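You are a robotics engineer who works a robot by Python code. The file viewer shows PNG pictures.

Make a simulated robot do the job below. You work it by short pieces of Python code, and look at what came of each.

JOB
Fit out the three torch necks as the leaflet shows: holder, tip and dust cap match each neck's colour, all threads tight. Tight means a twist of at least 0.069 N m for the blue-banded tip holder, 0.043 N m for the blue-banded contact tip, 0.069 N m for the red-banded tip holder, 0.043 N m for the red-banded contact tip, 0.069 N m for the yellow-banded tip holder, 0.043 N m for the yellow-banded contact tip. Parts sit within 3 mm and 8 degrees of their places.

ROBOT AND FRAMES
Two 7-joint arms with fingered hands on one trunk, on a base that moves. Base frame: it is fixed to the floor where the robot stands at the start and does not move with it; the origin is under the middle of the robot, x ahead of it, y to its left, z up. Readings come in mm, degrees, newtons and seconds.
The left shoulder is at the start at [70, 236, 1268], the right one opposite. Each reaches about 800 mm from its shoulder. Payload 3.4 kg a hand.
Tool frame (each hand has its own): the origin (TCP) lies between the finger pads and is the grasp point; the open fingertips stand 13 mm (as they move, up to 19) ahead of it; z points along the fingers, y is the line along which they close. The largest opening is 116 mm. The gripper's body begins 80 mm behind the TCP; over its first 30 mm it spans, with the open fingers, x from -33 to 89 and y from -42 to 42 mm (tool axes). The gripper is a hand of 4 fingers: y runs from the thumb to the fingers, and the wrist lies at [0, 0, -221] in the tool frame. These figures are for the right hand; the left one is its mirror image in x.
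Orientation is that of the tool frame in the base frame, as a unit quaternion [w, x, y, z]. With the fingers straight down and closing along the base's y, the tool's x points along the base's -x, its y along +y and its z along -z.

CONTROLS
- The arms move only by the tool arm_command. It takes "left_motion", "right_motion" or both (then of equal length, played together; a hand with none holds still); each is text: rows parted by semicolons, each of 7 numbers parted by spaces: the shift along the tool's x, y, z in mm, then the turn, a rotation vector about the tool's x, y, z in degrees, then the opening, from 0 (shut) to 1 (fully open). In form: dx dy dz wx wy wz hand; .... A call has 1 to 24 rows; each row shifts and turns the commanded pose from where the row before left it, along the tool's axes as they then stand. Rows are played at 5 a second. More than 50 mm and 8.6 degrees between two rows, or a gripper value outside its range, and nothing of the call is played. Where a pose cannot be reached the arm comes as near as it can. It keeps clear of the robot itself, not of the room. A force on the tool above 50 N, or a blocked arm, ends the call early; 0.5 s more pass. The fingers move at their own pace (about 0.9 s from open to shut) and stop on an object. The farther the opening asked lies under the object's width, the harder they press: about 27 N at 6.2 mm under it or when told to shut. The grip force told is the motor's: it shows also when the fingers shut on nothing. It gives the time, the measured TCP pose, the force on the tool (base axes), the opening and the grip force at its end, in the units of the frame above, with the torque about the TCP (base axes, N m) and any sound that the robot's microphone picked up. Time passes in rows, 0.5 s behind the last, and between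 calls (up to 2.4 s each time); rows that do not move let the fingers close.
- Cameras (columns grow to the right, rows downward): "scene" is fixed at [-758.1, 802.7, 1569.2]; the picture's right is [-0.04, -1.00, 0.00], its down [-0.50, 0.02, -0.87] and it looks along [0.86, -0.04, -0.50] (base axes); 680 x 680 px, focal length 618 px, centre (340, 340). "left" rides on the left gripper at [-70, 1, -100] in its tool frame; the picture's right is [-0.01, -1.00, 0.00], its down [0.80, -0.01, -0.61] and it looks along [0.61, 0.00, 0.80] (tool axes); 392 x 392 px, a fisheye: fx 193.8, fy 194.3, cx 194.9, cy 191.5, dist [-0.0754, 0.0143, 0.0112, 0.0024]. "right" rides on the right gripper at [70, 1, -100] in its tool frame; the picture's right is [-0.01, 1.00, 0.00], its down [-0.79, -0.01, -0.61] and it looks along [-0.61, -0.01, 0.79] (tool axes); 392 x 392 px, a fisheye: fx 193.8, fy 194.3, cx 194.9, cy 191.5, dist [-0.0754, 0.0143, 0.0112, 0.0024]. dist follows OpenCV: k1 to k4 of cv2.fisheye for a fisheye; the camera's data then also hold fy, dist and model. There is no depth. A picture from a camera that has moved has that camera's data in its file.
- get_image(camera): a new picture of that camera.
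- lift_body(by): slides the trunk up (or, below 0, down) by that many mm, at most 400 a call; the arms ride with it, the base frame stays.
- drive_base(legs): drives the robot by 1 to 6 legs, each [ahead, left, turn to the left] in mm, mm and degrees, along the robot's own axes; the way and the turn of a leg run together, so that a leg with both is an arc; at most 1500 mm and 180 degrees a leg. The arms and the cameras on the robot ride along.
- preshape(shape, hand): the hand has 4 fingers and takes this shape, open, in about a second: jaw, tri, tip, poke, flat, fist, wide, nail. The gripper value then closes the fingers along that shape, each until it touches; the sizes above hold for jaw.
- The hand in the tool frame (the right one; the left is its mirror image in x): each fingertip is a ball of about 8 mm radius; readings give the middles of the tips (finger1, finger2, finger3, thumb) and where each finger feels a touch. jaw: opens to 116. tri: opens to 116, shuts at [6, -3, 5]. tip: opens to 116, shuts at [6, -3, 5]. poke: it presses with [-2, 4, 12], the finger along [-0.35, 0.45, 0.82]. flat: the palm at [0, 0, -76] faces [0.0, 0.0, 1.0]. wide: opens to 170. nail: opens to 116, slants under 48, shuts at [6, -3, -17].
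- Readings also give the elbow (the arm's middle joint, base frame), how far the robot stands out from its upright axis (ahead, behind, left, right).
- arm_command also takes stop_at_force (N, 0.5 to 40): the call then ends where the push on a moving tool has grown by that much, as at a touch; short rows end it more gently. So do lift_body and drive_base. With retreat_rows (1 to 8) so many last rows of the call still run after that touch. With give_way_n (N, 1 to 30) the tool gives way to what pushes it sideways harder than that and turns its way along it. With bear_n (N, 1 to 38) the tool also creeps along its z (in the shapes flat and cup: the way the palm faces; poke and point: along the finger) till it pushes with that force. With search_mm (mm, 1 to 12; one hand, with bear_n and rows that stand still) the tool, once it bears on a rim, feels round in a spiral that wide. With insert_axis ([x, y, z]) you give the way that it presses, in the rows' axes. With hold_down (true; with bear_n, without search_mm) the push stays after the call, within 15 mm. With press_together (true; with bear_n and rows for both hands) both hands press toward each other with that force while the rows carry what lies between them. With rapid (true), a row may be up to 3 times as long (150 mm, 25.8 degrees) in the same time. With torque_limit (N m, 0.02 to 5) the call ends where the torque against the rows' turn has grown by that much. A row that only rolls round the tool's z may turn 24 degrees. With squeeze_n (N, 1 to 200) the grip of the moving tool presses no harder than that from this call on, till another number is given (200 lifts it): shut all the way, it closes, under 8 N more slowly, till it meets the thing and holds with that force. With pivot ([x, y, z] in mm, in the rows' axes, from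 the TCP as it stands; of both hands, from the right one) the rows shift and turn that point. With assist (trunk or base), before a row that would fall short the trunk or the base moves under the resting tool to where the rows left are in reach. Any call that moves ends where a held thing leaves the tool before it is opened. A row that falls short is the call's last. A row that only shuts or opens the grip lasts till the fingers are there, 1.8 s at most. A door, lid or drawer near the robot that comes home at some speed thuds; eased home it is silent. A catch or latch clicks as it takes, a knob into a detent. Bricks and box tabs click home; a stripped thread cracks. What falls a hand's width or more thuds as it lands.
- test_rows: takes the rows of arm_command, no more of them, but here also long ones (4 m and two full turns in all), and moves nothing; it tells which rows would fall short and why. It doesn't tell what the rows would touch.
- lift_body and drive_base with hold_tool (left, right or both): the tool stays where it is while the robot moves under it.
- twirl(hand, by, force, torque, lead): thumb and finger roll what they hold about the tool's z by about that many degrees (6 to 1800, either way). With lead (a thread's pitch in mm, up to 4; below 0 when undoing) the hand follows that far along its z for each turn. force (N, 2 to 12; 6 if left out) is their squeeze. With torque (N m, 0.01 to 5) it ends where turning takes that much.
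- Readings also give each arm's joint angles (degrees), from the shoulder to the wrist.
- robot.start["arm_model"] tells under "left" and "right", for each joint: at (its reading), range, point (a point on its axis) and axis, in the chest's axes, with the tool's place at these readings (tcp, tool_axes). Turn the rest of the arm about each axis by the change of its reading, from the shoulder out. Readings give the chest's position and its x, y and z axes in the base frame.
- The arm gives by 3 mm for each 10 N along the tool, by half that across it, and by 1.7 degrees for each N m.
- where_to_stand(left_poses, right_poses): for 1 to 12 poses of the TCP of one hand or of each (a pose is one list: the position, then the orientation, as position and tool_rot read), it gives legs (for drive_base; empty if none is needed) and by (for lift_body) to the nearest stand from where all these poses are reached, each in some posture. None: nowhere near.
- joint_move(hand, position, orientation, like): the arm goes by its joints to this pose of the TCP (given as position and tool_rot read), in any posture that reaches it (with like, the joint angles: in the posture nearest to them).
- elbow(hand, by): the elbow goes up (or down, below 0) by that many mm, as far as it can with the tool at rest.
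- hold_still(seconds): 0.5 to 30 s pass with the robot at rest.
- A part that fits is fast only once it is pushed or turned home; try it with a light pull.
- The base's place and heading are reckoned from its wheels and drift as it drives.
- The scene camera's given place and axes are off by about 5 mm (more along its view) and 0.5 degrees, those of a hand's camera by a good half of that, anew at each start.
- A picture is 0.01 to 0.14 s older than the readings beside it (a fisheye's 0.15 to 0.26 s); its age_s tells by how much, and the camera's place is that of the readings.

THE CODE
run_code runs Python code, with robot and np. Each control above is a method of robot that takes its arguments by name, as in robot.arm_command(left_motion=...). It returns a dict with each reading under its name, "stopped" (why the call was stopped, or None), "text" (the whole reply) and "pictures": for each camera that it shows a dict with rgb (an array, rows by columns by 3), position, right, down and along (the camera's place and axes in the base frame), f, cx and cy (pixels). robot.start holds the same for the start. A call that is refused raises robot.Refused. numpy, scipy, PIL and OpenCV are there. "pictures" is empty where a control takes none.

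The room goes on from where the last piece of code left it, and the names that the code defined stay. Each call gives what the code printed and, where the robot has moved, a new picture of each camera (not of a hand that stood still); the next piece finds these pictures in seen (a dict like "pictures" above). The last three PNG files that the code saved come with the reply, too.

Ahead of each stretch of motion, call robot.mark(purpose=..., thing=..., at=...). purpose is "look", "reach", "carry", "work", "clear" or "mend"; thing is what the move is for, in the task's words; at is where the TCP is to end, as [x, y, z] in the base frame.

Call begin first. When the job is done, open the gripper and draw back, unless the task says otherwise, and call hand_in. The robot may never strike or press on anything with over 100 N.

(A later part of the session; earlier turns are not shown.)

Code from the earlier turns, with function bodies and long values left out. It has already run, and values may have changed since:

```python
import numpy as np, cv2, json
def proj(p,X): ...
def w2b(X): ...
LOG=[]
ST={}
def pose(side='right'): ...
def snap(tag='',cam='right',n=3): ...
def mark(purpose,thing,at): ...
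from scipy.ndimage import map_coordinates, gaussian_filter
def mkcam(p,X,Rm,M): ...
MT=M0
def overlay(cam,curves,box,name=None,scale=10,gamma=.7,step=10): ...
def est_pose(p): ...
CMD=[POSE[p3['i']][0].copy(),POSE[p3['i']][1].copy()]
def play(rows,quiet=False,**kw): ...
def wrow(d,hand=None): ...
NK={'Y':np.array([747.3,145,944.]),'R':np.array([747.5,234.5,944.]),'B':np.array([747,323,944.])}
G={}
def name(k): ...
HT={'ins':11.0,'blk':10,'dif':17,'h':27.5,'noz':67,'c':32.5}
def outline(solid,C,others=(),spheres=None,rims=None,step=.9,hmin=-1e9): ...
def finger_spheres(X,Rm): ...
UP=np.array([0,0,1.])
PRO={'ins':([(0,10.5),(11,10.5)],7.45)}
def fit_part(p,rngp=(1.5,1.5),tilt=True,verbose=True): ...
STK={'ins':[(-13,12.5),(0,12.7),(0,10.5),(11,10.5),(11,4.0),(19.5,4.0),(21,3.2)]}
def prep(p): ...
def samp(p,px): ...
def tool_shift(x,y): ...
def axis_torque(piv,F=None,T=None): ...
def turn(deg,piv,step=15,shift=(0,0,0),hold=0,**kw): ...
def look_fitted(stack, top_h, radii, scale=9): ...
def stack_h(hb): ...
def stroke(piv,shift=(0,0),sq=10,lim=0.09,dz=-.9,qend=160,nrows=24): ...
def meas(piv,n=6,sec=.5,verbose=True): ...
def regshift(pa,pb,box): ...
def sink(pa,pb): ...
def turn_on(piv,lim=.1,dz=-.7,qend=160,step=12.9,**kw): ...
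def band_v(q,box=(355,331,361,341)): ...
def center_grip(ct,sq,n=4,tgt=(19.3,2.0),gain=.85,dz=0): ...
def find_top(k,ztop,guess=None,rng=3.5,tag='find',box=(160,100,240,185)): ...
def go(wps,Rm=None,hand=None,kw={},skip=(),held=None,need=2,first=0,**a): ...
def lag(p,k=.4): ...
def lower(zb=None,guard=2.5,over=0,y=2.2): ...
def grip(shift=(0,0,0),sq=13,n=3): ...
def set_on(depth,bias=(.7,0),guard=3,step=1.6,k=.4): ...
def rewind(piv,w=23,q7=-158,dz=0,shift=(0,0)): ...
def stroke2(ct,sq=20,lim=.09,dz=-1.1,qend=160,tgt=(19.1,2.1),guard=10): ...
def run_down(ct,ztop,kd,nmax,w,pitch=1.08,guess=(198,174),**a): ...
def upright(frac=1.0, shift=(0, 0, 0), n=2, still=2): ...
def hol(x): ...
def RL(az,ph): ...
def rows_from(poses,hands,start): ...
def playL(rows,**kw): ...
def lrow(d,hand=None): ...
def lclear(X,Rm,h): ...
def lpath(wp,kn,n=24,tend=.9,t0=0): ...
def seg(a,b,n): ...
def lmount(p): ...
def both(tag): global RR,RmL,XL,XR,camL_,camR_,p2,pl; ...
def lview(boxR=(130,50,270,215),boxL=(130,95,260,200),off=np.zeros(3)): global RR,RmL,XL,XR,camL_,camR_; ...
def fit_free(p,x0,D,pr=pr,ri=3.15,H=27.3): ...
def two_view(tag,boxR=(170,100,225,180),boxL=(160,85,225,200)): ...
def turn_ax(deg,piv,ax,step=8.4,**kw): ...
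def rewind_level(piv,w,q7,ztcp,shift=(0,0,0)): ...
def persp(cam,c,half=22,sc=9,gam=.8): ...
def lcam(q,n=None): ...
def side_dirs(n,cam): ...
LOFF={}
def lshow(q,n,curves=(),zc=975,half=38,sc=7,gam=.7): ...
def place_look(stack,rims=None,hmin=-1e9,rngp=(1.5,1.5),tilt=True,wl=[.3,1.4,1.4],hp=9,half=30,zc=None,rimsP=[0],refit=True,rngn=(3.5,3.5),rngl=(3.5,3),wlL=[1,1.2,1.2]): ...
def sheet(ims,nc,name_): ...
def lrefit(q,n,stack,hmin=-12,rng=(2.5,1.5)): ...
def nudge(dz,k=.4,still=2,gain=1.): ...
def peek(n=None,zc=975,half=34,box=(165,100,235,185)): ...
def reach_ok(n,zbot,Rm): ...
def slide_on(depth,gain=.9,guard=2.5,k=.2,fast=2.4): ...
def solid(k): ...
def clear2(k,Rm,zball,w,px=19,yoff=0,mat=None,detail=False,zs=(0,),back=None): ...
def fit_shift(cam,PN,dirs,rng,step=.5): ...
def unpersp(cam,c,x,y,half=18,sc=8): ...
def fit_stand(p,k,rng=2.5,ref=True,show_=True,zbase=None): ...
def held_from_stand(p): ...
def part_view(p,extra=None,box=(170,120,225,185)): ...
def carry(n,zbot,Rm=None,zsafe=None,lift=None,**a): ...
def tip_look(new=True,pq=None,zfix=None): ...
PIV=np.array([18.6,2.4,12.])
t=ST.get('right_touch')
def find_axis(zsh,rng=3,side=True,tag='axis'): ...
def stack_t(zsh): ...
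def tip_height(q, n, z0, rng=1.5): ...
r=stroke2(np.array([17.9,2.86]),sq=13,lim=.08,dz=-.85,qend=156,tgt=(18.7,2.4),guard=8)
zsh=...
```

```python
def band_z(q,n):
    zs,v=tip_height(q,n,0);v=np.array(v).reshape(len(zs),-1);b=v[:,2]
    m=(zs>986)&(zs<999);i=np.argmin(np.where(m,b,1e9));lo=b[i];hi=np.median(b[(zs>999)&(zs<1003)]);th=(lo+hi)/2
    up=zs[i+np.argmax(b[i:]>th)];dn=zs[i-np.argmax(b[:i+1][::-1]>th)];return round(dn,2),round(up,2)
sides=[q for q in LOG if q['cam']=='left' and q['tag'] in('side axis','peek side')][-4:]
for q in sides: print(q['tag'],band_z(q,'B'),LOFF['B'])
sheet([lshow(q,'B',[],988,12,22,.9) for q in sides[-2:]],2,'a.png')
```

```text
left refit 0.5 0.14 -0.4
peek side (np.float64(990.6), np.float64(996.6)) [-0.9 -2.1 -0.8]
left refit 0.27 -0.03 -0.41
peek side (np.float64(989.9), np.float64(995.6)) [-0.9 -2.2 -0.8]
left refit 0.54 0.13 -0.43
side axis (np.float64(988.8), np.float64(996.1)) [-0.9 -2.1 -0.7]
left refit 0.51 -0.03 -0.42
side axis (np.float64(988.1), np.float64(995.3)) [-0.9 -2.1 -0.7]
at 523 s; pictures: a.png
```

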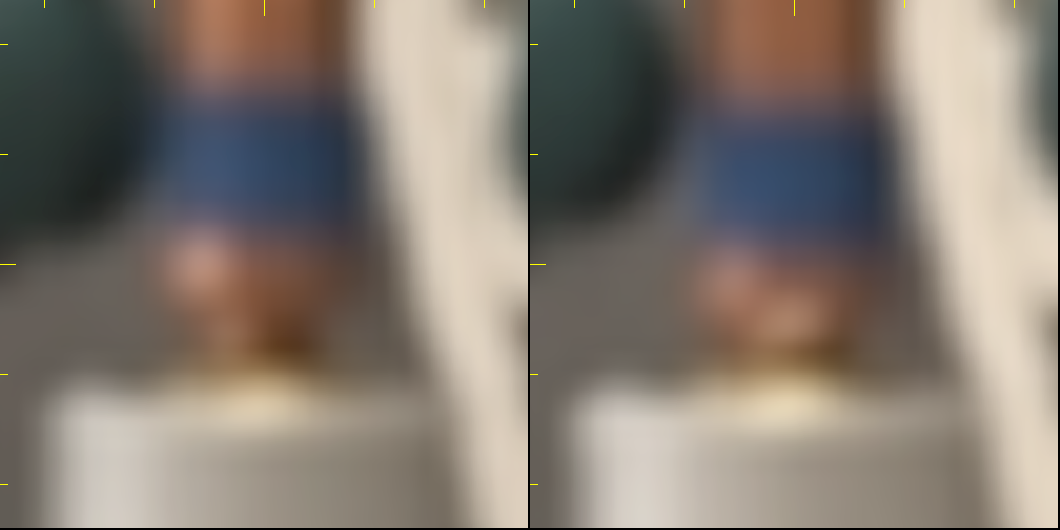

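```python
def tip_stroke(ct,zsh,sq=17,lim=.065,qend=156,tgt=(18.6,2.4),guard=8,above=11.,pitch=1.):
    p=G['p'];zp=(est_pose(p)[0]+pose()[0])[2]/2-4.5;dz=(zsh+above)-zp;dz=dz if abs(dz)>.8 else 0
    s=np.array([ct[0]-tgt[0],ct[1]-tgt[1]]);s=s*.8 if np.abs(s).max()>.5 else s*0
    mv=[wrow(tool_shift(*s)+[0,0,dz]),wrow([0,0,0])] if s.any() or dz else []
    play(mv+[wrow([0,0,0],0)]*3,squeeze_n=sq,quiet=True)
    t=ST.get('right_touch');print('shift',s,dz,'gripped: gf',ST['right_gripper_force'],'touch',t,'F tool',pose()[1].T@w2b(ST['right_force']),'tcp z',pose()[0][2])
    if not t or t[0] is None or t[3] is None: raise RuntimeError('no hold')
    piv=np.array([(ct[0]-s[0])*.6+.4*tgt[0],(t[0][1]+t[3][1])/4+.5*(ct[1]-s[1]),8]);G['piv']=piv;q0=ST['right_joint angles'][6]
    deg=qend-q0;n=min(24,int(np.ceil(deg/8.5)))
    r=play([np.r_[0,0,pitch*deg/360/n,0,0,deg/n,0]]*n,pivot=[float(x) for x in piv],torque_limit=lim,stop_at_force=guard,**({'rapid':True} if deg/n>8.55 else {}));X,Rm=pose()
    G['turned']=G.get('turned',0)+ST['right_joint angles'][6]-q0
    print('  turned in all %.0f'%G['turned'],'axis at',X+Rm@piv,'torque about axis %.3f'%axis_torque(piv),'F tool',Rm.T@w2b(ST['right_force']));return r
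G['turned']=576;zsh=985.9;ct=np.array([17.7,2.7])
for i in range(2):
    r=tip_stroke(ct,zsh)
    if r['stopped']: break
    zsh-=.85;rewind(G['piv'],w=18,dz=-.7);ct=find_axis(zsh);print('band',band_z(LOG[-1],'B'))
    if abs(ct[0]-18.6)>2.5 or abs(ct[1]-2.4)>2.5: break
```

```text
shift [-0.7  0.2] -2.8195483294083488 gripped: gf 11.7 touch [[20.4, 6.4, 3.6], None, None, [18.6, -3.4, 3.6]] F tool [-0.7 -1.8 -0.6] tcp z 1000.6
t 530.5 tcp [767.8 333.2 999.8] psi 203.7 lean 0.2 off cmd [-0.2  2.4  2.3] [0.08, -0.14, 0.05] F [-2.3  0.  -0.4] T [0.025, -0.031, -0.02] w 1.5 gf 17.1 stop None
  tips [[19.5, 12.5, 5.2], [-19.2, 4.6, 3.6], [-19.0, -4.7, 2.5], [19.0, -7.3, 4.7]] q [76.4, -7.3, -85.9, 81.2, -104.5, 93.4, 153.6] elbow [ 724.   30. 1210.]
  > right_touch: [[19.4, 6.9, 5.5], -, -, [18.6, -3.1, 3.8]]
  turned in all 885 axis at [750.1 327.6 991.7] torque about axis -0.007 F tool [2.1 1.  0.4]
rewound: tcp [ 767.3  314.8 1000.2] off cmd [ 1.1 -0.9  3.4] q7 -155.9 F [ 0.1 -0.3  0.3] None
axis [749.8 324.8] (tip vs stack [ 0.2 -0.2] ) in tool [18.96, 1.8] 5.4 5.3 pinch 11.2 above shoulder tcp z 1000.9
left refit 0.26 0.14 -0.43
band (np.float64(987.3), np.float64(994.4))
shift [ 0.3 -0.5] 0 gripped: gf 8.0 touch [[19.3, 6.3, 4.1], None, None, [19.6, -3.1, 4.1]] F tool [-1.   0.9 -1.4] tcp z 999.7
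t 544.0 tcp [767.7 332.6 999.4] psi 204.1 lean 0.4 off cmd [0.1 2.  3.5] [0.14, -0.39, 0.46] F [ 2.3 -0.2 -0.3] T [-0.016, -0.091, 0.0] w 2.5 gf 16.6 stop None
  tips [[18.4, 11.3, 4.2], [-19.1, 4.3, 3.7], [-19.1, -6.4, 3.9], [18.8, -8.0, 4.4]] q [76.5, -7.3, -86.0, 81.7, -104.7, 93.4, 153.7] elbow [ 726.   27. 1210.]
  > right_touch: [[18.5, 6.1, 3.8], -, -, [17.8, -2.4, 4.8]]
  turned in all 1195 axis at [749.9 326.7 991.3] torque about axis -0.016 F tool [-2.1 -1.1  0.3]
rewound: tcp [ 765.5  317.3 1000.7] off cmd [-0.3  1.9  5.5] q7 -156.1 F [-0.2  0.4 -0.3] None
axis [749.9 326.4] (tip vs stack [ 0.2 -0.3] ) in tool [17.69, 2.27] 5.3 5.3 pinch 12.1 above shoulder tcp z 1000.9
left refit 0.63 -0.09 -0.41
band (np.float64(986.4), np.float64(993.6))
at 550 s; pictures: scene, right, a.png
```

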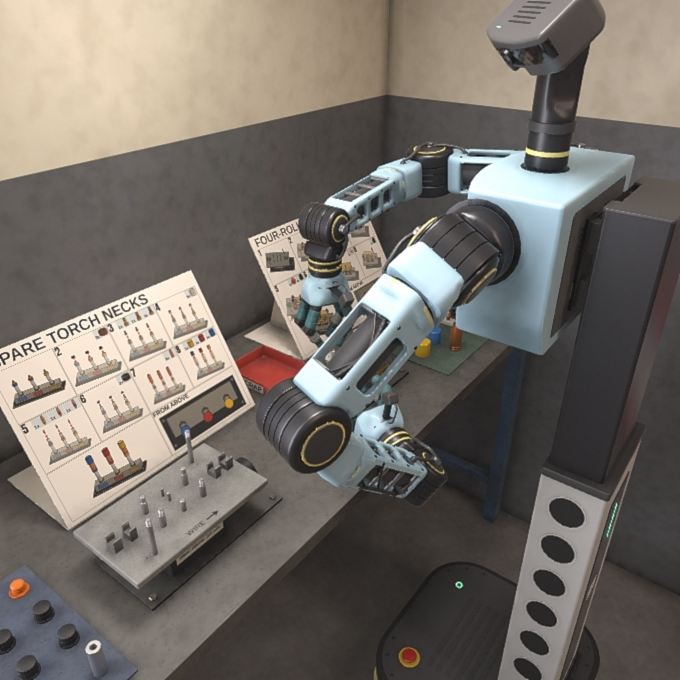

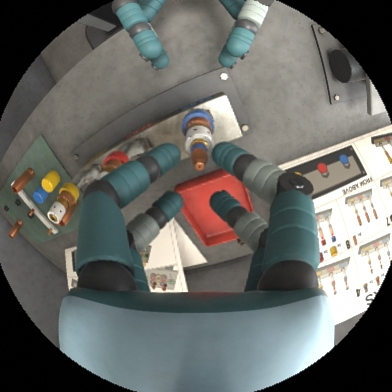

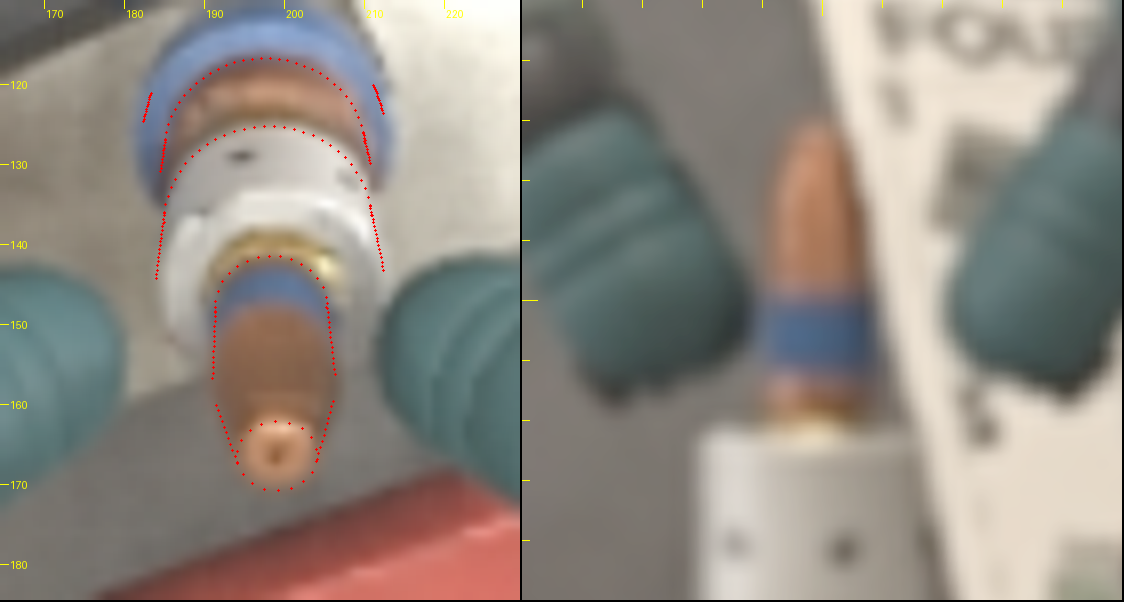

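```python
r=tip_stroke(ct,zsh,sq=22,lim=.065,qend=45,above=12)
if not r['stopped']:
    piv=G['piv'];q0=ST['right_joint angles'][6];n=13;deg=min(156-q0,n*8.5)
    r=play([np.r_[0,0,deg/360/n,0,0,deg/n,0]]*n,pivot=[float(x) for x in piv],torque_limit=.065,stop_at_force=8);G['turned']+=ST['right_joint angles'][6]-q0
    print(G['turned'],'torque about axis %.3f'%axis_torque(piv))
p,q=peek(zc=990,half=24,box=(172,110,226,178));print(band_z(q,'B'))
```

```text
shift [-0.7 -0.1] 0 gripped: gf 9.7 touch [[19.2, 6.6, 4.1], None, None, [19.8, -3.0, 4.5]] F tool [-1.7 -0.8 -0.5] tcp z 1000.1
t 557.9 tcp [ 737.1  341.4 1000.2] psi 314.4 lean 0.1 off cmd [-2.   2.1  5.6] [0.16, -0.01, 0.23] F [-3.6  4.   0.4] T [0.015, 0.013, -0.02] w 2.7 gf 21.7 stop None
  tips [[18.7, 11.4, 3.9], [-18.6, 4.9, 3.7], [-18.5, -4.8, 4.2], [18.6, -6.5, 4.0]] q [81.5, -8.5, -91.3, 85.1, -98.5, 89.0, 49.0] elbow [ 725.   34. 1231.]
  > right_touch: [[19.0, 6.7, 4.4], -, -, [20.4, -2.9, 3.8]]
  turned in all 1400 axis at [748.5 326.8 992.2] torque about axis -0.014 F tool [-5.4 -0.3 -0.4]
  (cmd was [767.9 331.2 994.3] )
t 561.5 tcp [771.5 335.  999.3] psi 207.9 lean 0.2 off cmd [0. 0. 0.] [0.0, 0.0, 0.0] F [ 5.2  4.8 -0.2] T [0.07, -0.085, -0.03] w 2.5 gf 22.6 stop stopped in row 13 (right hand): the force on the tool changed by as much as was asked; the commanded pose now lies on the row's line, as far along as the tool got
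  tips [[19.0, 9.9, 3.6], [-18.6, 4.9, 3.7], [-18.5, -4.8, 4.2], [19.8, -5.6, 3.0]] q [77.0, -7.6, -86.5, 80.6, -104.0, 92.6, 149.2] elbow [ 724.   31. 1214.]
  > right_touch: [[20.5, 6.5, 3.7], -, -, [21.3, -0.9, 2.6]]
  > stopped in row 13 (right hand): the force on the tool changed by as much as was asked; the commanded pose now lies on the row's line, as far along as the tool got
1500.0 torque about axis 0.018
left refit -0.25 0.01 -0.17
(np.float64(986.1), np.float64(993.2))
at 561 s; pictures: scene, right, a.png
```

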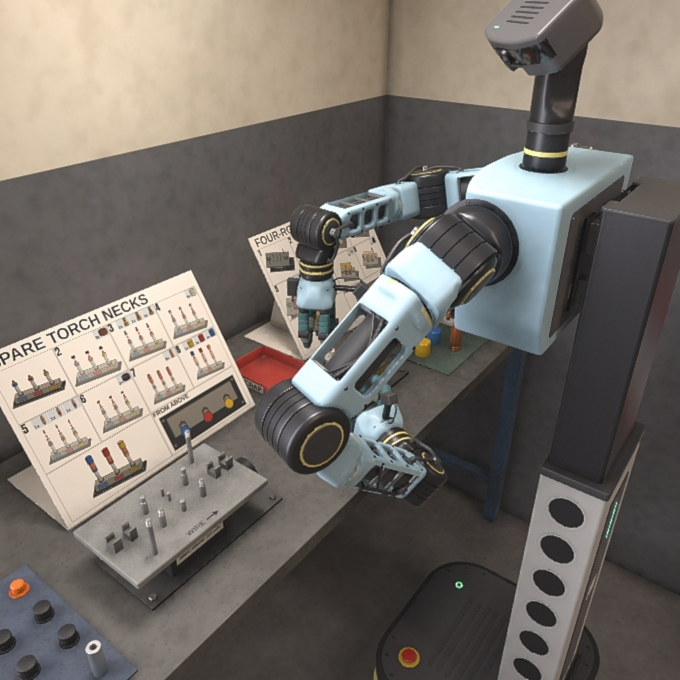

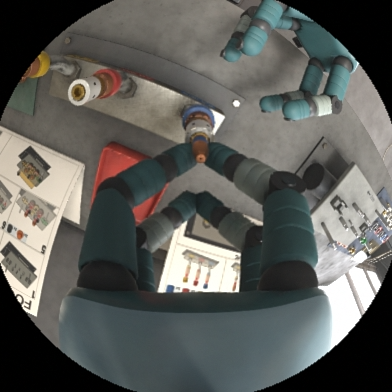

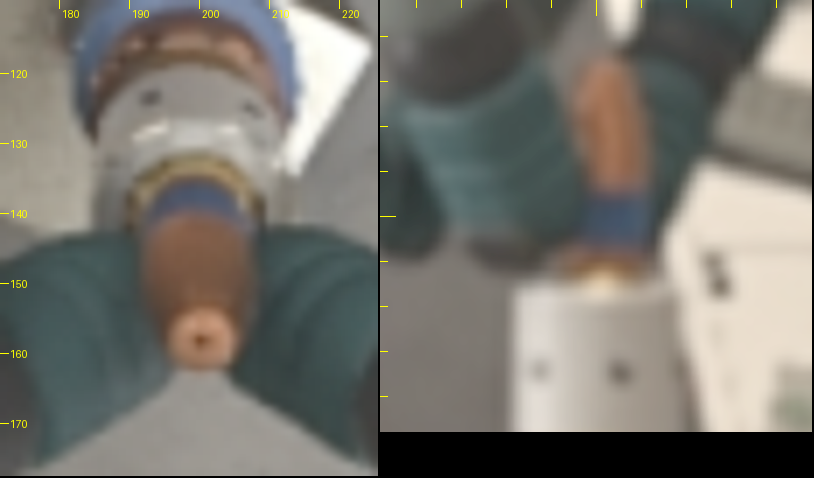

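```python
zsh=983.8;rewind(np.array([20.,2.4,8]),w=19,q7=75);ct=find_axis(zsh,rng=4);CMD[0]=pose()[0]
```

```text
rewound: tcp [ 747.6  345.4 1000.5] off cmd [-3.3 -2.4  1.2] q7 78.2 F [0.4 0.3 0.3] None
axis [749.1 326.7] (tip vs stack [-0.1  0.2] ) in tool [19.64, 2.59] 4.6 4.9 pinch 12.4 above shoulder tcp z 1000.7
at 565 s; pictures: scene, right, a.png
```

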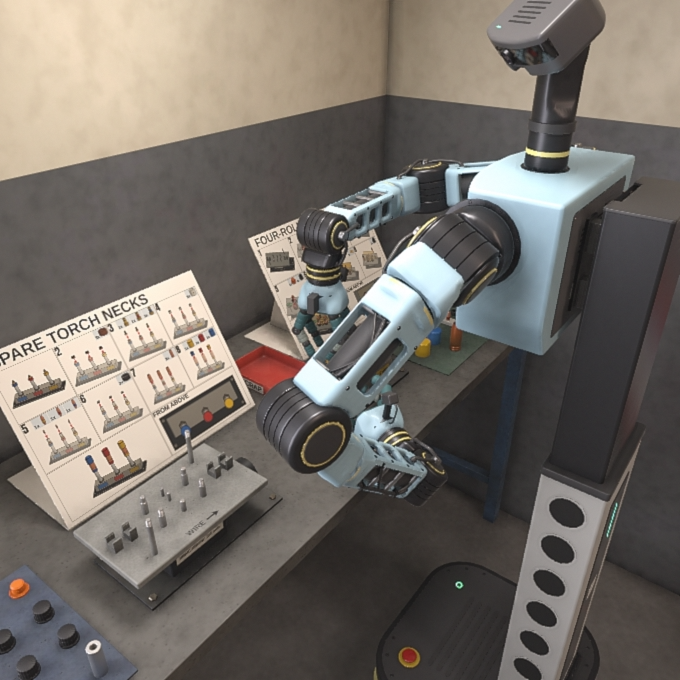

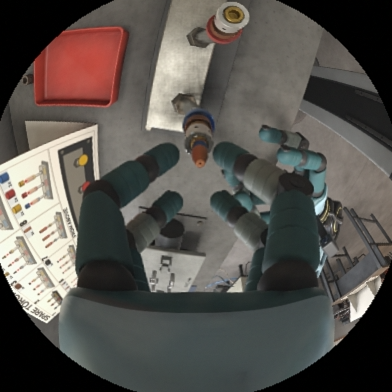

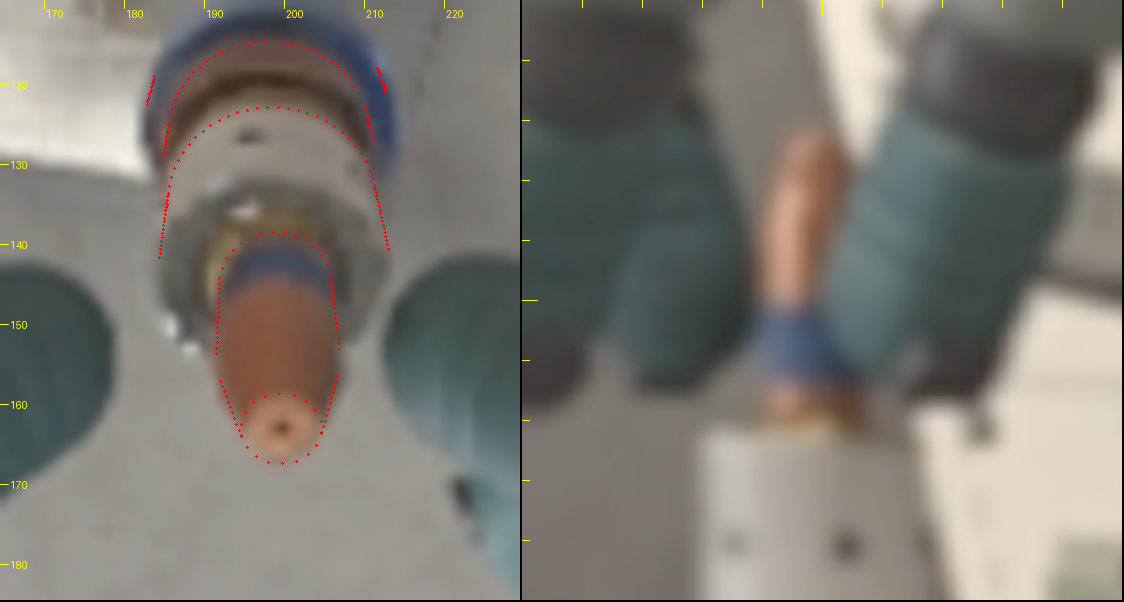

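```python
def tighten(ct,zsh,lim=.055,tgt=(18.1,2.3),above=11.,step=6,n=6):
    p=G['p'];zp=(est_pose(p)[0]+pose()[0])[2]/2-4.5;dz=(zsh+above)-zp;dz=dz if abs(dz)>.8 else 0
    s=np.array([ct[0]-tgt[0],ct[1]-tgt[1]]);s=s*.9 if np.abs(s).max()>.4 else s*0
    if s.any() or dz:
        play([wrow(tool_shift(*s)+[0,0,dz]),wrow([0,0,0]),wrow([0,0,0])],quiet=True);ct=find_axis(zsh,rng=3,side=False)
        if abs(ct[0]-tgt[0])>1.1 or abs(ct[1]-tgt[1])>1.5: print('not centred');return None
    play([wrow([0,0,0],0)]*4,squeeze_n=30)
    t=ST.get('right_touch')
    if not t or t[0] is None or t[3] is None or ST['stopped']: print('no hold');return None
    piv=np.array([ct[0]*.5+9.4,ct[1],6]);G['piv']=piv;F0=w2b(ST.get('right_mean force',ST['right_force']))
    r=play([np.r_[0,0,0,0,0,step,0]]*n,pivot=[float(x) for x in piv],torque_limit=lim,stop_at_force=6)
    print('axis torque %.3f'%axis_torque(piv),'F tool before',pose()[1].T@F0,'after',pose()[1].T@w2b(ST['right_force']));return r
r=tighten(ct,zsh)
```

```text
axis [749.6 326.4] (tip vs stack [-0.1  0. ] ) in tool [18.8, 2.78] 4.8 5.2 pinch 10.7 above shoulder tcp z 999.0
t 567.6 tcp [747.7 344.4 998.1] psi 283.0 lean 0.1 off cmd [ 0.   0.4 -1.1] [-0.05, 0.1, 0.92] F [ 0.9 -1.7 -0.2] T [-0.018, 0.037, 0.0] w 1.8 gf 12.0 stop None
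  tips [[19.1, 12.5, 5.0], [-18.8, 5.8, 4.7], [-18.5, -4.7, 4.2], [18.5, -8.5, 4.2]] q [80.5, -9.3, -90.4, 82.3, -99.6, 89.7, 78.3] elbow [ 723.   36. 1226.]
  > right_mean force: [0.5, -0.61, 0.01]
  > right_touch: [[18.0, 7.5, 5.3], -, -, [18.0, -2.7, 4.0]]
  (cmd was [759.  341.1 999.2] )
t 569.3 tcp [754.6 343.  999.2] psi 257.4 lean -0.1 off cmd [0. 0. 0.] [0.0, 0.0, 0.0] F [ 0.7 -1.3 -0.5] T [-0.015, -0.013, 0.07] w 1.8 gf 21.1 stop stopped in row 6 (right hand): the torque grew by the amount asked; the commanded pose is now the measured one
  tips [[19.3, 11.3, 4.0], [-18.9, 4.6, 3.6], [-18.5, -4.7, 4.2], [17.8, -6.6, 4.4]] q [79.9, -9.4, -89.7, 80.9, -100.5, 90.4, 102.5] elbow [ 723.   38. 1225.]
  > right_touch: [[17.8, 6.9, 4.1], -, -, [18.1, -3.4, 4.1]]
  > stopped in row 6 (right hand): the torque grew by the amount asked; the commanded pose is now the measured one
axis torque 0.050 F tool before [ 0.8 -0.  -0. ] after [ 1.1 -0.9  0.5]
at 569 s; pictures: scene, right, a.png
```

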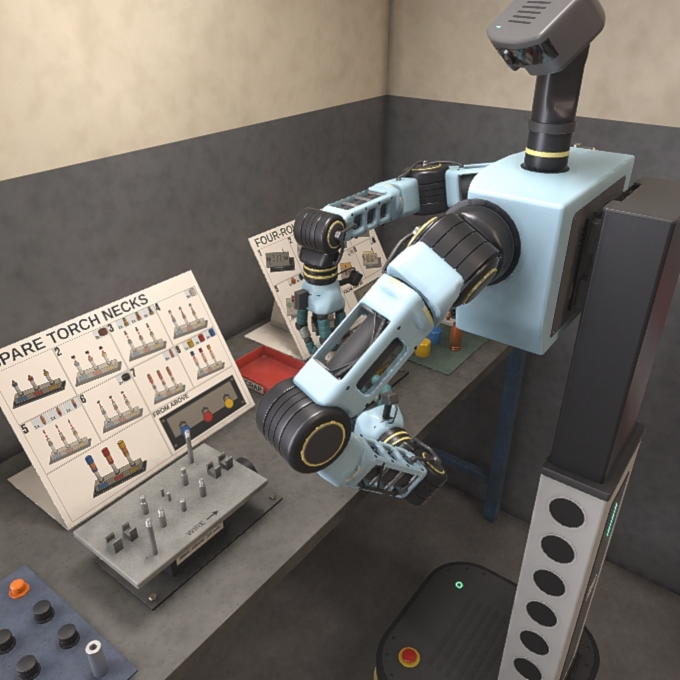

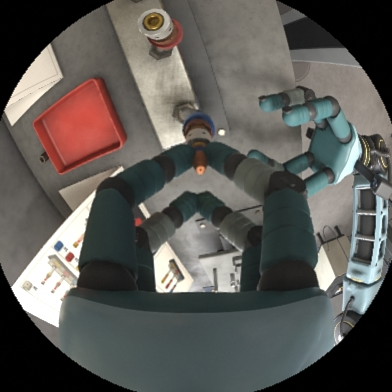

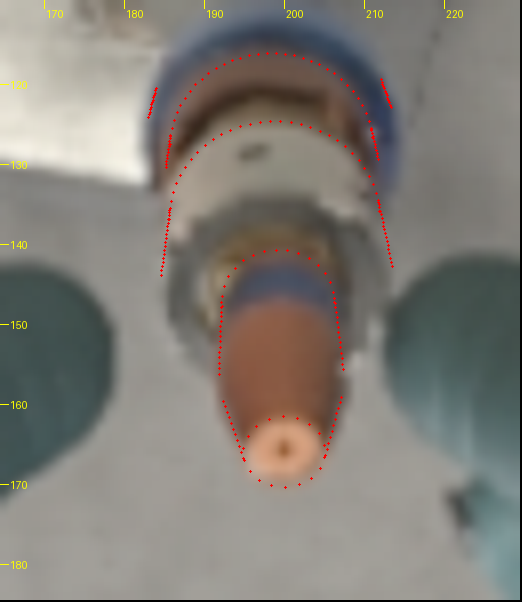

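```python
piv=G['piv']
r=play([np.r_[0,0,0,0,0,0,0]]*2+[np.r_[0,0,0,0,0,7,0]]*3,pivot=[float(x) for x in piv],stop_at_force=6)
print('axis torque %.3f'%axis_torque(piv),'F tool',pose()[1].T@w2b(ST['right_force']))
meas(piv,n=3)
```

```text
(cmd was [760.5 339.4 999.2] )
t 571.2 tcp [758.1 335.5 998.2] psi 238.6 lean -0.4 off cmd [0. 0. 0.] [-0.16, 0.47, 2.23] F [-3.5 -5.8  0.4] T [0.026, 0.047, -0.02] w 2.0 gf 26.6 stop stopped in row 5 (right hand): the force on the tool changed by as much as was asked; the commanded pose now lies on the row's line, as far along as the tool got
  tips [[19.2, 9.9, 4.4], [-18.2, 5.2, 2.2], [-19.3, -4.2, 4.6], [19.3, -4.8, 3.1]] q [79.1, -8.7, -88.9, 80.6, -100.8, 91.1, 120.2] elbow [ 723.   33. 1225.]
  > right_touch: [[16.9, 6.6, 3.8], -, -, [17.1, -0.6, 2.9]]
  > stopped in row 5 (right hand): the force on the tool changed by as much as was asked; the commanded pose now lies on the row's line, as far along as the tool got
axis torque -0.039 F tool [ 6.8  0.  -0.4]
axis torque [0.025, 0.001, 0.011] mean 0.012 Ftool [7.94, -0.13, -0.12] gf 26.9
at 573 s; pictures: scene, right
```

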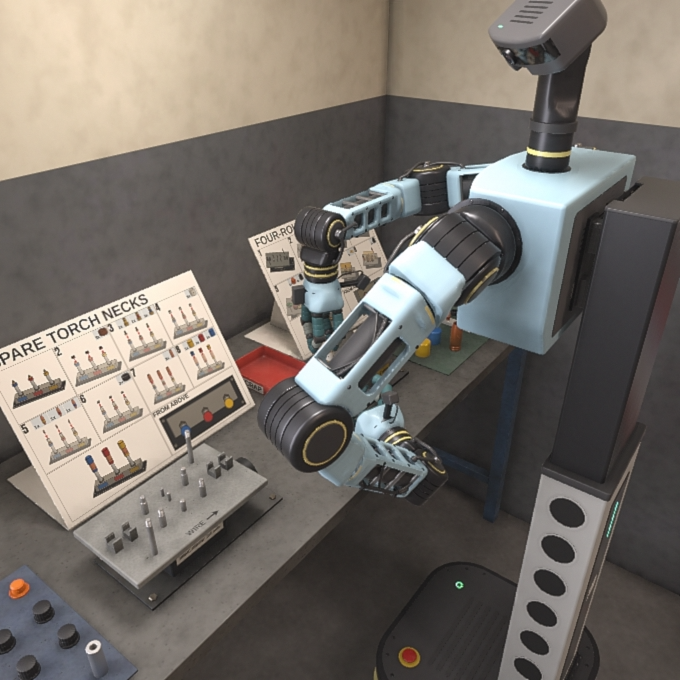

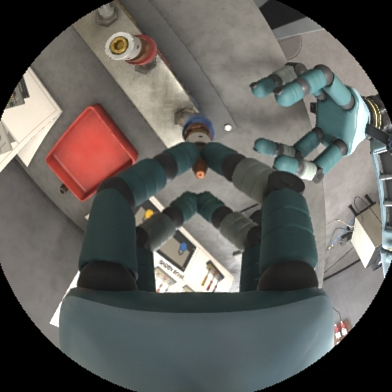

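```python
rewind(np.array([17.,2.4,8]),w=19,q7=85);CMD[0]=pose()[0];ct=find_axis(zsh,rng=4)
def centre(ct,zsh,tgt=(18.6,2.5),above=11.,tol=.45,tries=2):
    for i in range(tries):
        p=G['p'];zp=(est_pose(p)[0]+pose()[0])[2]/2-4.5;dz=(zsh+above)-zp;dz=dz if abs(dz)>1.2 else 0
        s=np.array([ct[0]-tgt[0],ct[1]-tgt[1]])
        if abs(s[0])<tol and abs(s[1])<.9 and not dz: break
        play([wrow(tool_shift(*s)+[0,0,dz]),wrow([0,0,0]),wrow([0,0,0])],quiet=True);ct=find_axis(zsh,rng=3,side=False)
    return ct
ct=centre(ct,zsh)
```

```text
rewound: tcp [750.6 342.2 999.2] off cmd [2.1 2.4 1. ] q7 86.8 F [0.3 0.3 0.4] None
axis [748.6 327. ] (tip vs stack [-0.3  0.2] ) in tool [16.55, 3.36] 4.8 5.3 pinch 11.0 above shoulder tcp z 999.3
axis [748.8 327.2] (tip vs stack [-0.1  0.4] ) in tool [18.22, 2.62] 4.7 5.2 pinch 11.5 above shoulder tcp z 999.8
at 576 s; pictures: scene, right, a.png
```

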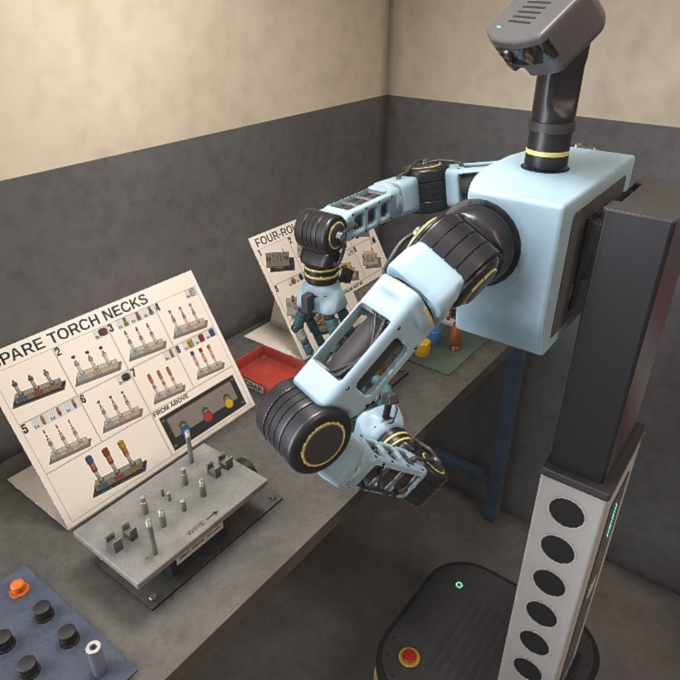

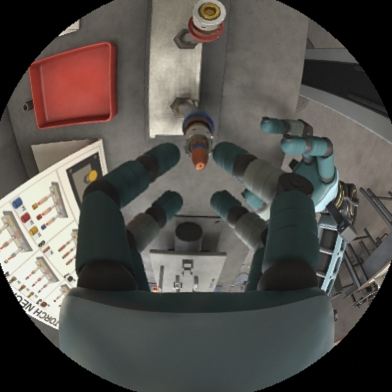

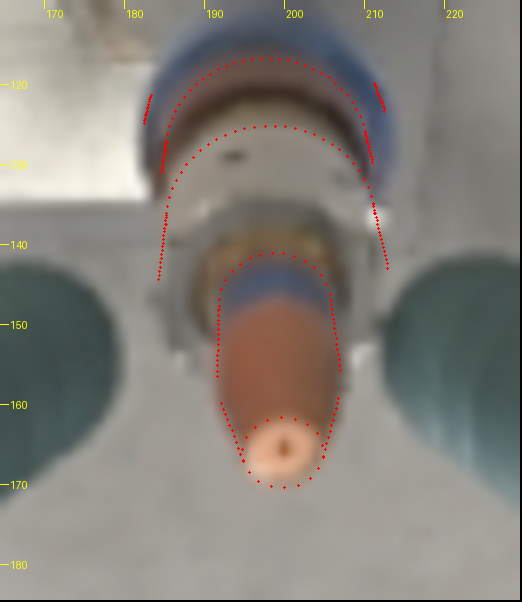

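```python
def firm_turn(shift=(0,0),lim=.065,wait=9,n=3,step=8.4,pivx=19.,pivy=2.5):
    mv=[wrow(tool_shift(*shift)),wrow([0,0,0])] if np.any(shift) else []
    play(mv+[wrow([0,0,0],0)]*(3+wait),squeeze_n=30,quiet=True)
    t=ST.get('right_touch');F0=pose()[1].T@w2b(ST.get('right_mean force',ST['right_force']));F1=pose()[1].T@w2b(ST['right_force'])
    print('gf',ST['right_gripper_force'],'touch',t,'tips',ST['right_fingertips'][0],ST['right_fingertips'][3],'mean F',F0,'F',F1,'T0 %.3f'%w2b(ST['right_ft_torque'])[2],ST['stopped'])
    if not t or t[0] is None or t[3] is None or ST['stopped'] or abs(F1[0])>4: print('no good hold');return None
    piv=np.array([pivx,pivy,6]);G['piv']=piv;q0=ST['right_joint angles'][6]
    r=play([np.r_[0,0,0,0,0,step,0]]*n,pivot=[float(x) for x in piv],torque_limit=lim)
    print('turned %.1f'%(ST['right_joint angles'][6]-q0),'axis torque %.3f'%axis_torque(piv),'F tool',pose()[1].T@w2b(ST['right_force']));return r
r=firm_turn((-.5,0))
```

```text
gf 27.3 touch [[19.1, 6.0, 3.6], None, None, [19.8, -2.7, 3.9]] tips [18.9, 10.5, 3.9] [19.5, -7.7, 3.0] mean F [-1.5  0.7 -0.1] F [-2.2  1.5 -1. ] T0 -0.020 None
t 581.1 tcp [758.7 344.6 998.4] psi 248.6 lean 0.1 off cmd [ 1.   2.5 -0.8] [0.11, -0.09, 1.98] F [ 1.6  5.  -0.4] T [0.017, 0.027, -0.01] w 2.2 gf 26.3 stop None
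  tips [[18.9, 10.5, 3.9], [-19.1, 4.9, 3.6], [-18.9, -3.9, 3.9], [17.6, -6.8, 3.2]] q [80.0, -9.4, -89.7, 80.3, -100.3, 90.0, 110.7] elbow [ 722.   37. 1228.]
  > right_touch: [[19.9, 6.1, 4.4], -, -, [19.1, -3.4, 2.8]]
turned 23.7 axis torque 0.009 F tool [-5.2  0.3  0.4]
at 581 s; pictures: scene, right
```

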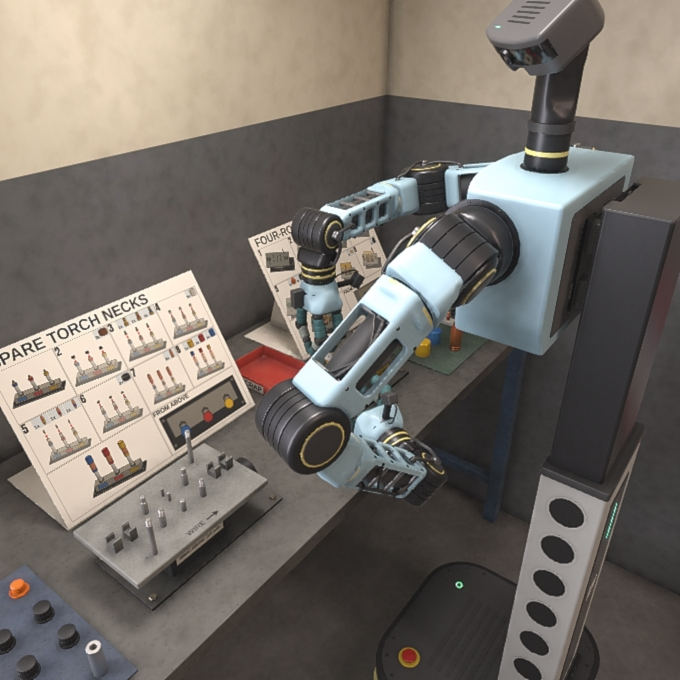

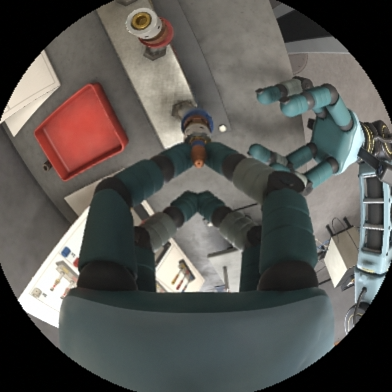

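```python
q=snap('side now','left',12)
sides=[x for x in LOG if x['cam']=='left' and x['tag'] in('side axis','peek side','side now')][-9:]
ims=[]
for x in sides:
    print(x['tag'],x['st']['t'],band_z(x,'B'));ims.append(lshow(x,'B',[],995,20,8,.9))
sheet(ims,5,'a.png')
```

```text
left refit 0.58 -0.16 -0.41
peek side 504.2 (np.float64(989.9), np.float64(995.6))
left refit 0.54 0.13 -0.43
side axis 509.8 (np.float64(988.8), np.float64(996.1))
left refit 0.51 -0.03 -0.42
side axis 523.0 (np.float64(988.1), np.float64(995.3))
left refit 0.26 0.14 -0.43
side axis 536.1 (np.float64(987.3), np.float64(994.4))
left refit 0.63 -0.08 -0.41
side axis 550.4 (np.float64(986.4), np.float64(993.6))
left refit -0.25 -0.01 -0.17
peek side 561.5 (np.float64(986.1), np.float64(993.2))
left refit 0.68 -0.36 -0.43
side axis 565.1 (np.float64(986.1), np.float64(993.5))
left refit 0.53 0.0 -0.45
side axis 575.7 (np.float64(986.1), np.float64(993.5))
left refit -0.59 0.22 -0.54
side now 581.1 (np.float64(994.8), np.float64(1000.1))
at 581 s; pictures: a.png
```

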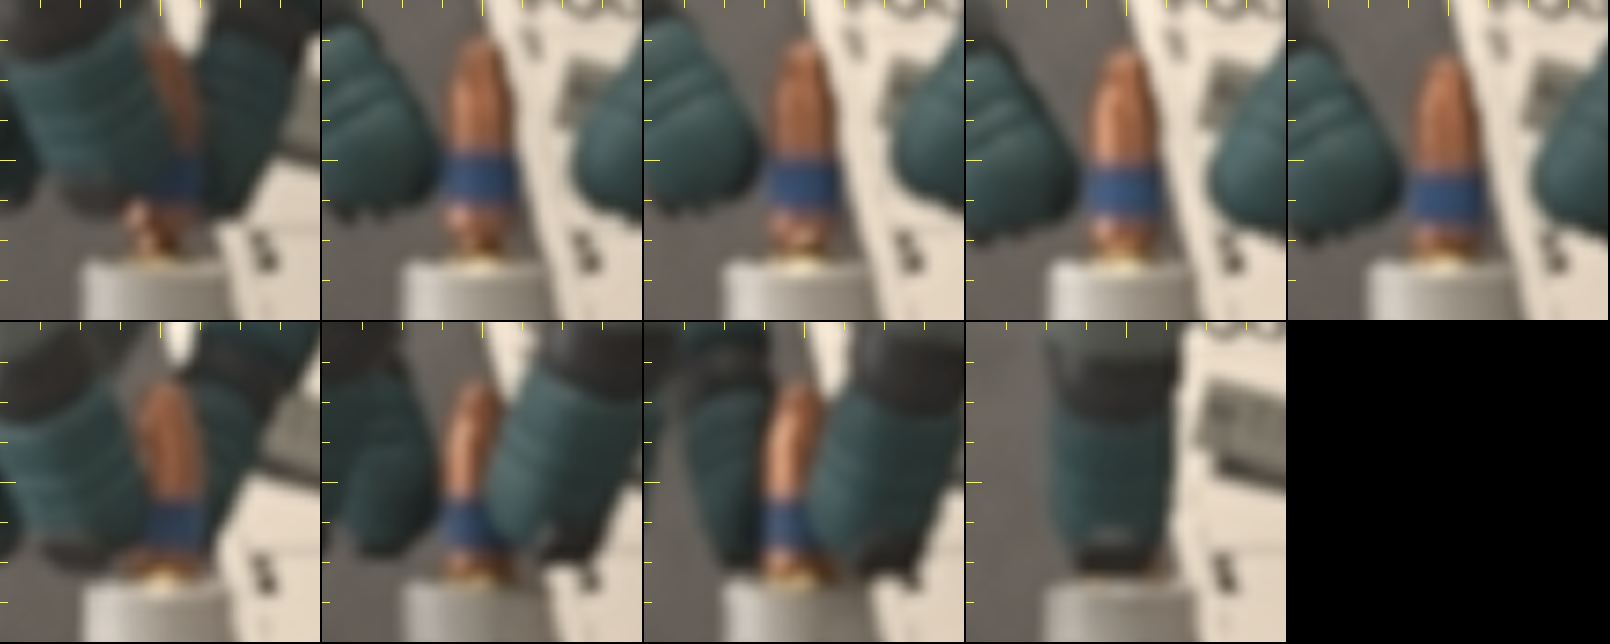

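```python
import matplotlib
def prof(x,n,offs,r0):
    cl=lcam(x,n);al,lf=side_dirs(n,cl);c=np.array([*NK[n][:2],0.]);zs=np.arange(955,1014,.1);P=c-al*r0+zs[:,None]*UP
    return zs,np.mean([np.array(samp(cl,proj(cl,P+lf*o))).reshape(len(zs),-1) for o in offs],0)
def edge(zs,v,lo,hi,sg):
    g=np.gradient(gaussian_filter(v,4))*sg;m=(zs>lo)&(zs<hi);w=np.maximum(g*m-.5*(g*m).max(),0);return (w*zs).sum()/w.sum()
for x in sides[1:-1]:
    lrefit(x,'B',STK['dif']);zs,v=prof(x,'B',(1,1.75,2.5),3.8);z2,v2=prof(x,'B',(3,4,5,6),7.5)
    ref=edge(z2,v2[:,2],962,968,-1);ref2=edge(z2,v2[:,0],979,985,-1)
    print(x['st']['t'],'band %.2f %.2f'%(edge(zs,v[:,1],984.5,990.5,-1),edge(zs,v[:,1],991,998,1)),'refs %.2f %.2f'%(ref,ref2))
```

```text
Traceback (most recent call last):
  File "code190", line 1, in <module>
    import matplotlib
ModuleNotFoundError: No module named 'matplotlib'
at 581 s; pictures: none, as the robot has not moved
```

```python
def prof(x,n,offs,r0):
    cl=lcam(x,n);al,lf=side_dirs(n,cl);c=np.array([*NK[n][:2],0.]);zs=np.arange(955,1014,.1);P=c-al*r0+zs[:,None]*UP
    return zs,np.mean([np.array(samp(cl,proj(cl,P+lf*o))).reshape(len(zs),-1) for o in offs],0)
def edge(zs,v,lo,hi,sg):
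    g=np.gradient(gaussian_filter(v,4))*sg;m=(zs>lo)&(zs<hi);w=np.maximum(g*m-.5*(g*m).max(),0);return (w*zs).sum()/w.sum()
for x in sides[1:-1]:
    lrefit(x,'B',STK['dif']);zs,v=prof(x,'B',(1,1.75,2.5),3.8);z2,v2=prof(x,'B',(3,4,5,6),7.5)
    ref=edge(z2,v2[:,2],962,968,-1);ref2=edge(z2,v2[:,0],979,985,-1)
    print(x['st']['t'],'band %.2f %.2f'%(edge(zs,v[:,1],984.5,990.5,-1),edge(zs,v[:,1],991,998,1)),'refs %.2f %.2f'%(ref,ref2))
```

```text
left refit 1.5 0.11 -0.42
509.8 band 989.38 995.77 refs 964.49 982.48
left refit 0.51 -0.03 -0.43
523.0 band 988.86 995.10 refs 964.51 982.56
left refit 0.26 0.14 -0.43
536.1 band 987.96 993.91 refs 964.41 982.54
left refit 0.62 -0.08 -0.4
550.4 band 987.14 993.29 refs 964.42 982.51
left refit -0.25 -0.0 -0.17
561.5 band 987.12 994.85 refs 964.78 982.77
left refit 0.68 -0.36 -0.43
565.1 band 986.77 992.91 refs 964.84 982.65
left refit 0.53 -0.0 -0.45
575.7 band 986.74 992.84 refs 964.81 983.02
at 581 s; pictures: none, as the robot has not moved
```

```python
G['turned']=1568
rewind(np.array([19.5,2.4,8]),w=19,q7=-60);CMD[0]=pose()[0];ct=find_axis(zsh,rng=4);ct=centre(ct,zsh,tgt=(18.5,2.5),tries=1,tol=.6)
def seek_seat(ct,deg,sq=16,lim=.04,step=7):
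    play([wrow([0,0,0],0)]*7,squeeze_n=sq,quiet=True)
    t=ST.get('right_touch');print('gf',ST['right_gripper_force'],'touch',t,'mean F',pose()[1].T@w2b(ST['right_mean force']))
    if not t or t[0] is None or t[3] is None: raise RuntimeError('no hold')
    G['piv']=np.array([ct[0]*.5+9.35,ct[1],6]);return turn_on(deg,lim,step)
def turn_on(deg,lim=.04,step=7,**kw):
    piv=G['piv'];q0=ST['right_joint angles'][6];n=int(np.ceil(deg/step))
    r=play([np.r_[0,0,deg/360/n*.5,0,0,deg/n,0]]*n,pivot=[float(x) for x in piv],torque_limit=lim,**kw);G['turned']+=ST['right_joint angles'][6]-q0
    print('turned %.1f, in all %.0f'%(ST['right_joint angles'][6]-q0,G['turned']),'axis torque %.3f'%axis_torque(piv),'F tool',pose()[1].T@w2b(ST['right_force']));return r
r=seek_seat(ct,90,stop_at_force=6)
```

```text
rewound: tcp [738.1 311.2 999.8] off cmd [3.  1.1 0.6] q7 -54.4 F [-0.5  0.9  0.3] None
axis [749.9 326.6] (tip vs stack [-0.   0.1] ) in tool [19.8, 3.95] 6.0 5.3 pinch 10.9 above shoulder tcp z 999.3
axis [749.5 327.7] (tip vs stack [-0.1  0.2] ) in tool [19.43, 2.42] 5.8 5.0 pinch 10.3 above shoulder tcp z 998.6
Traceback (most recent call last):
  File "code192", line 12, in <module>
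    r=seek_seat(ct,90,stop_at_force=6)
TypeError: seek_seat() got an unexpected keyword argument 'stop_at_force'
at 586 s; pictures: scene, right, a.png
```

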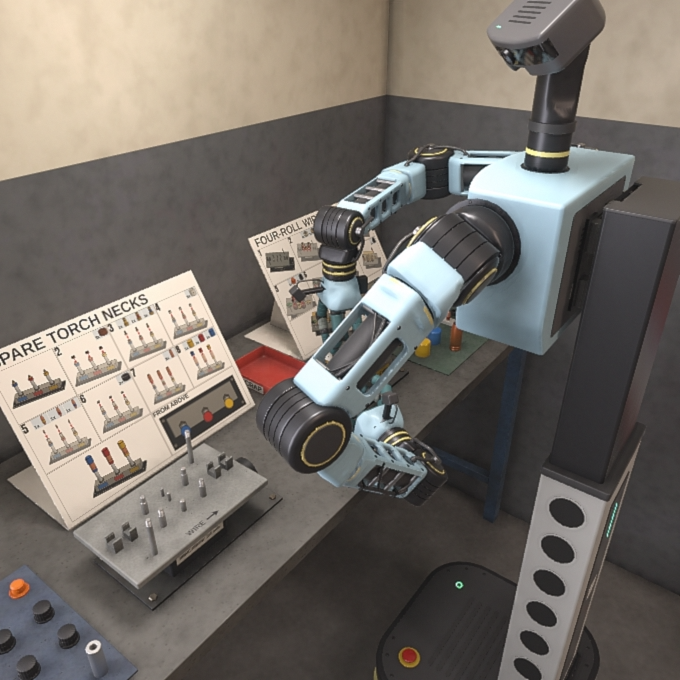

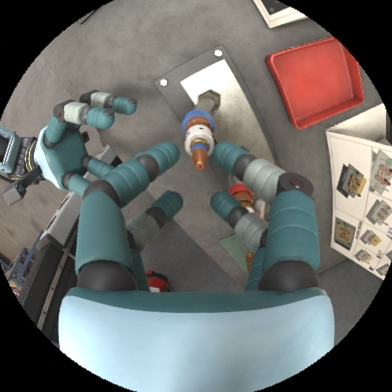

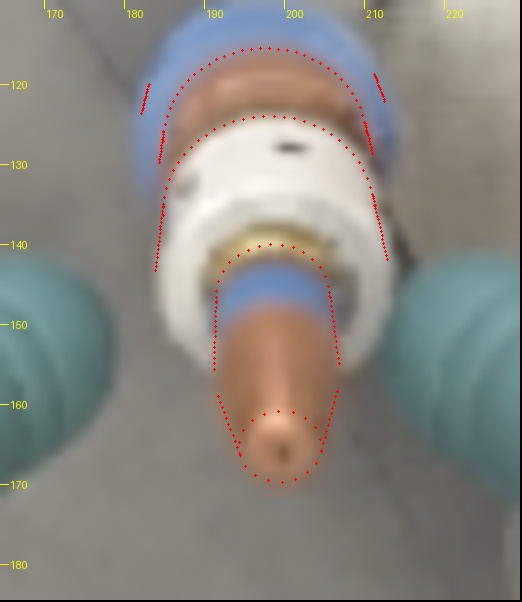

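```python
def seek_seat(ct,deg,sq=16,lim=.04,step=7,**kw):
    play([wrow([0,0,0],0)]*6,squeeze_n=sq,quiet=True)
    t=ST.get('right_touch');print('gf',ST['right_gripper_force'],'touch',t,'mean F',pose()[1].T@w2b(ST['right_mean force']))
    if not t or t[0] is None or t[3] is None: raise RuntimeError('no hold')
    G['piv']=np.array([ct[0]*.5+9.35,ct[1],6]);return turn_on(deg,lim,step,**kw)
r=seek_seat(np.array([18.9,2.4]),100,stop_at_force=6)
```

```text
gf 16.0 touch [[19.4, 7.0, 4.9], None, None, [19.0, -1.6, 3.8]] mean F [-0.1 -0.4  0.1]
  (cmd was [740.  340.5 999.6] )
t 589.6 tcp [734.7 315.6 997.5] psi 46.1 lean 0.1 off cmd [0. 0. 0.] [0.0, 0.0, 0.0] F [ 0.2 -0.2 -0.3] T [-0.009, -0.02, 0.07] w 1.7 gf 15.8 stop stopped in row 4 (right hand): the torque grew by the amount asked; the commanded pose is now the measured one
  tips [[18.3, 13.0, 4.4], [-19.1, 5.5, 4.3], [-18.7, -4.2, 4.7], [17.6, -6.8, 3.6]] q [85.9, -3.5, -95.4, 91.8, -94.6, 85.2, -40.6] elbow [ 731.   11. 1248.]
  > right_touch: [[18.1, 7.0, 3.7], -, -, [18.2, -2.0, 3.9]]
  > stopped in row 4 (right hand): the torque grew by the amount asked; the commanded pose is now the measured one
turned 14.0, in all 1582 axis torque 0.076 F tool [-0.   0.3  0.3]
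at 590 s; pictures: scene, right
```

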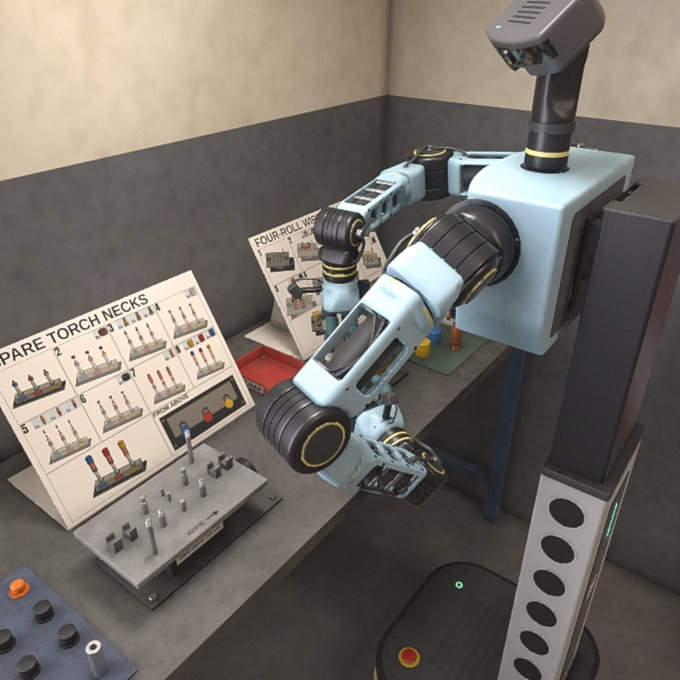

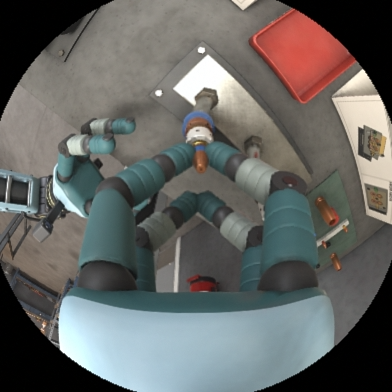

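```python
def snug(sq=22,deg=12,n=3,reps=1):
    out=[]
    for i in range(reps):
        piv=G['piv'];q0=ST['right_joint angles'][6]
        r=play([np.zeros(7)]*(2 if i==0 else 0)+[np.r_[0,0,0,0,0,deg/n,0]]*n,pivot=[float(x) for x in piv],squeeze_n=sq,quiet=True);F=pose()[1].T@w2b(ST['right_force'])
        out.append(axis_torque(piv));print('turned %.1f'%(ST['right_joint angles'][6]-q0),'gf',ST['right_gripper_force'],'Tz %.3f axis torque %.3f'%(w2b(ST['right_ft_torque'])[2],out[-1]),'F tool',F,ST.get('right_touch'),r['stopped'],[l for l in ST['text'].split('\n') if 'sound' in l or 'hear' in l])
        if abs(F[0])>3: break
    return out
snug(22,12,3,1);meas(G['piv'],n=2)
```

```text
turned 12.5 gf 22.3 Tz 0.110 axis torque 0.072 F tool [ 4.5 -1.4 -0.9] [[18.6, 7.5, 3.4], None, None, [15.5, -2.3, 4.0]] None []
axis torque [0.133, 0.066] mean 0.099 Ftool [4.57, -0.5, 0.16] gf 22.3
at 592 s; pictures: scene, right
```

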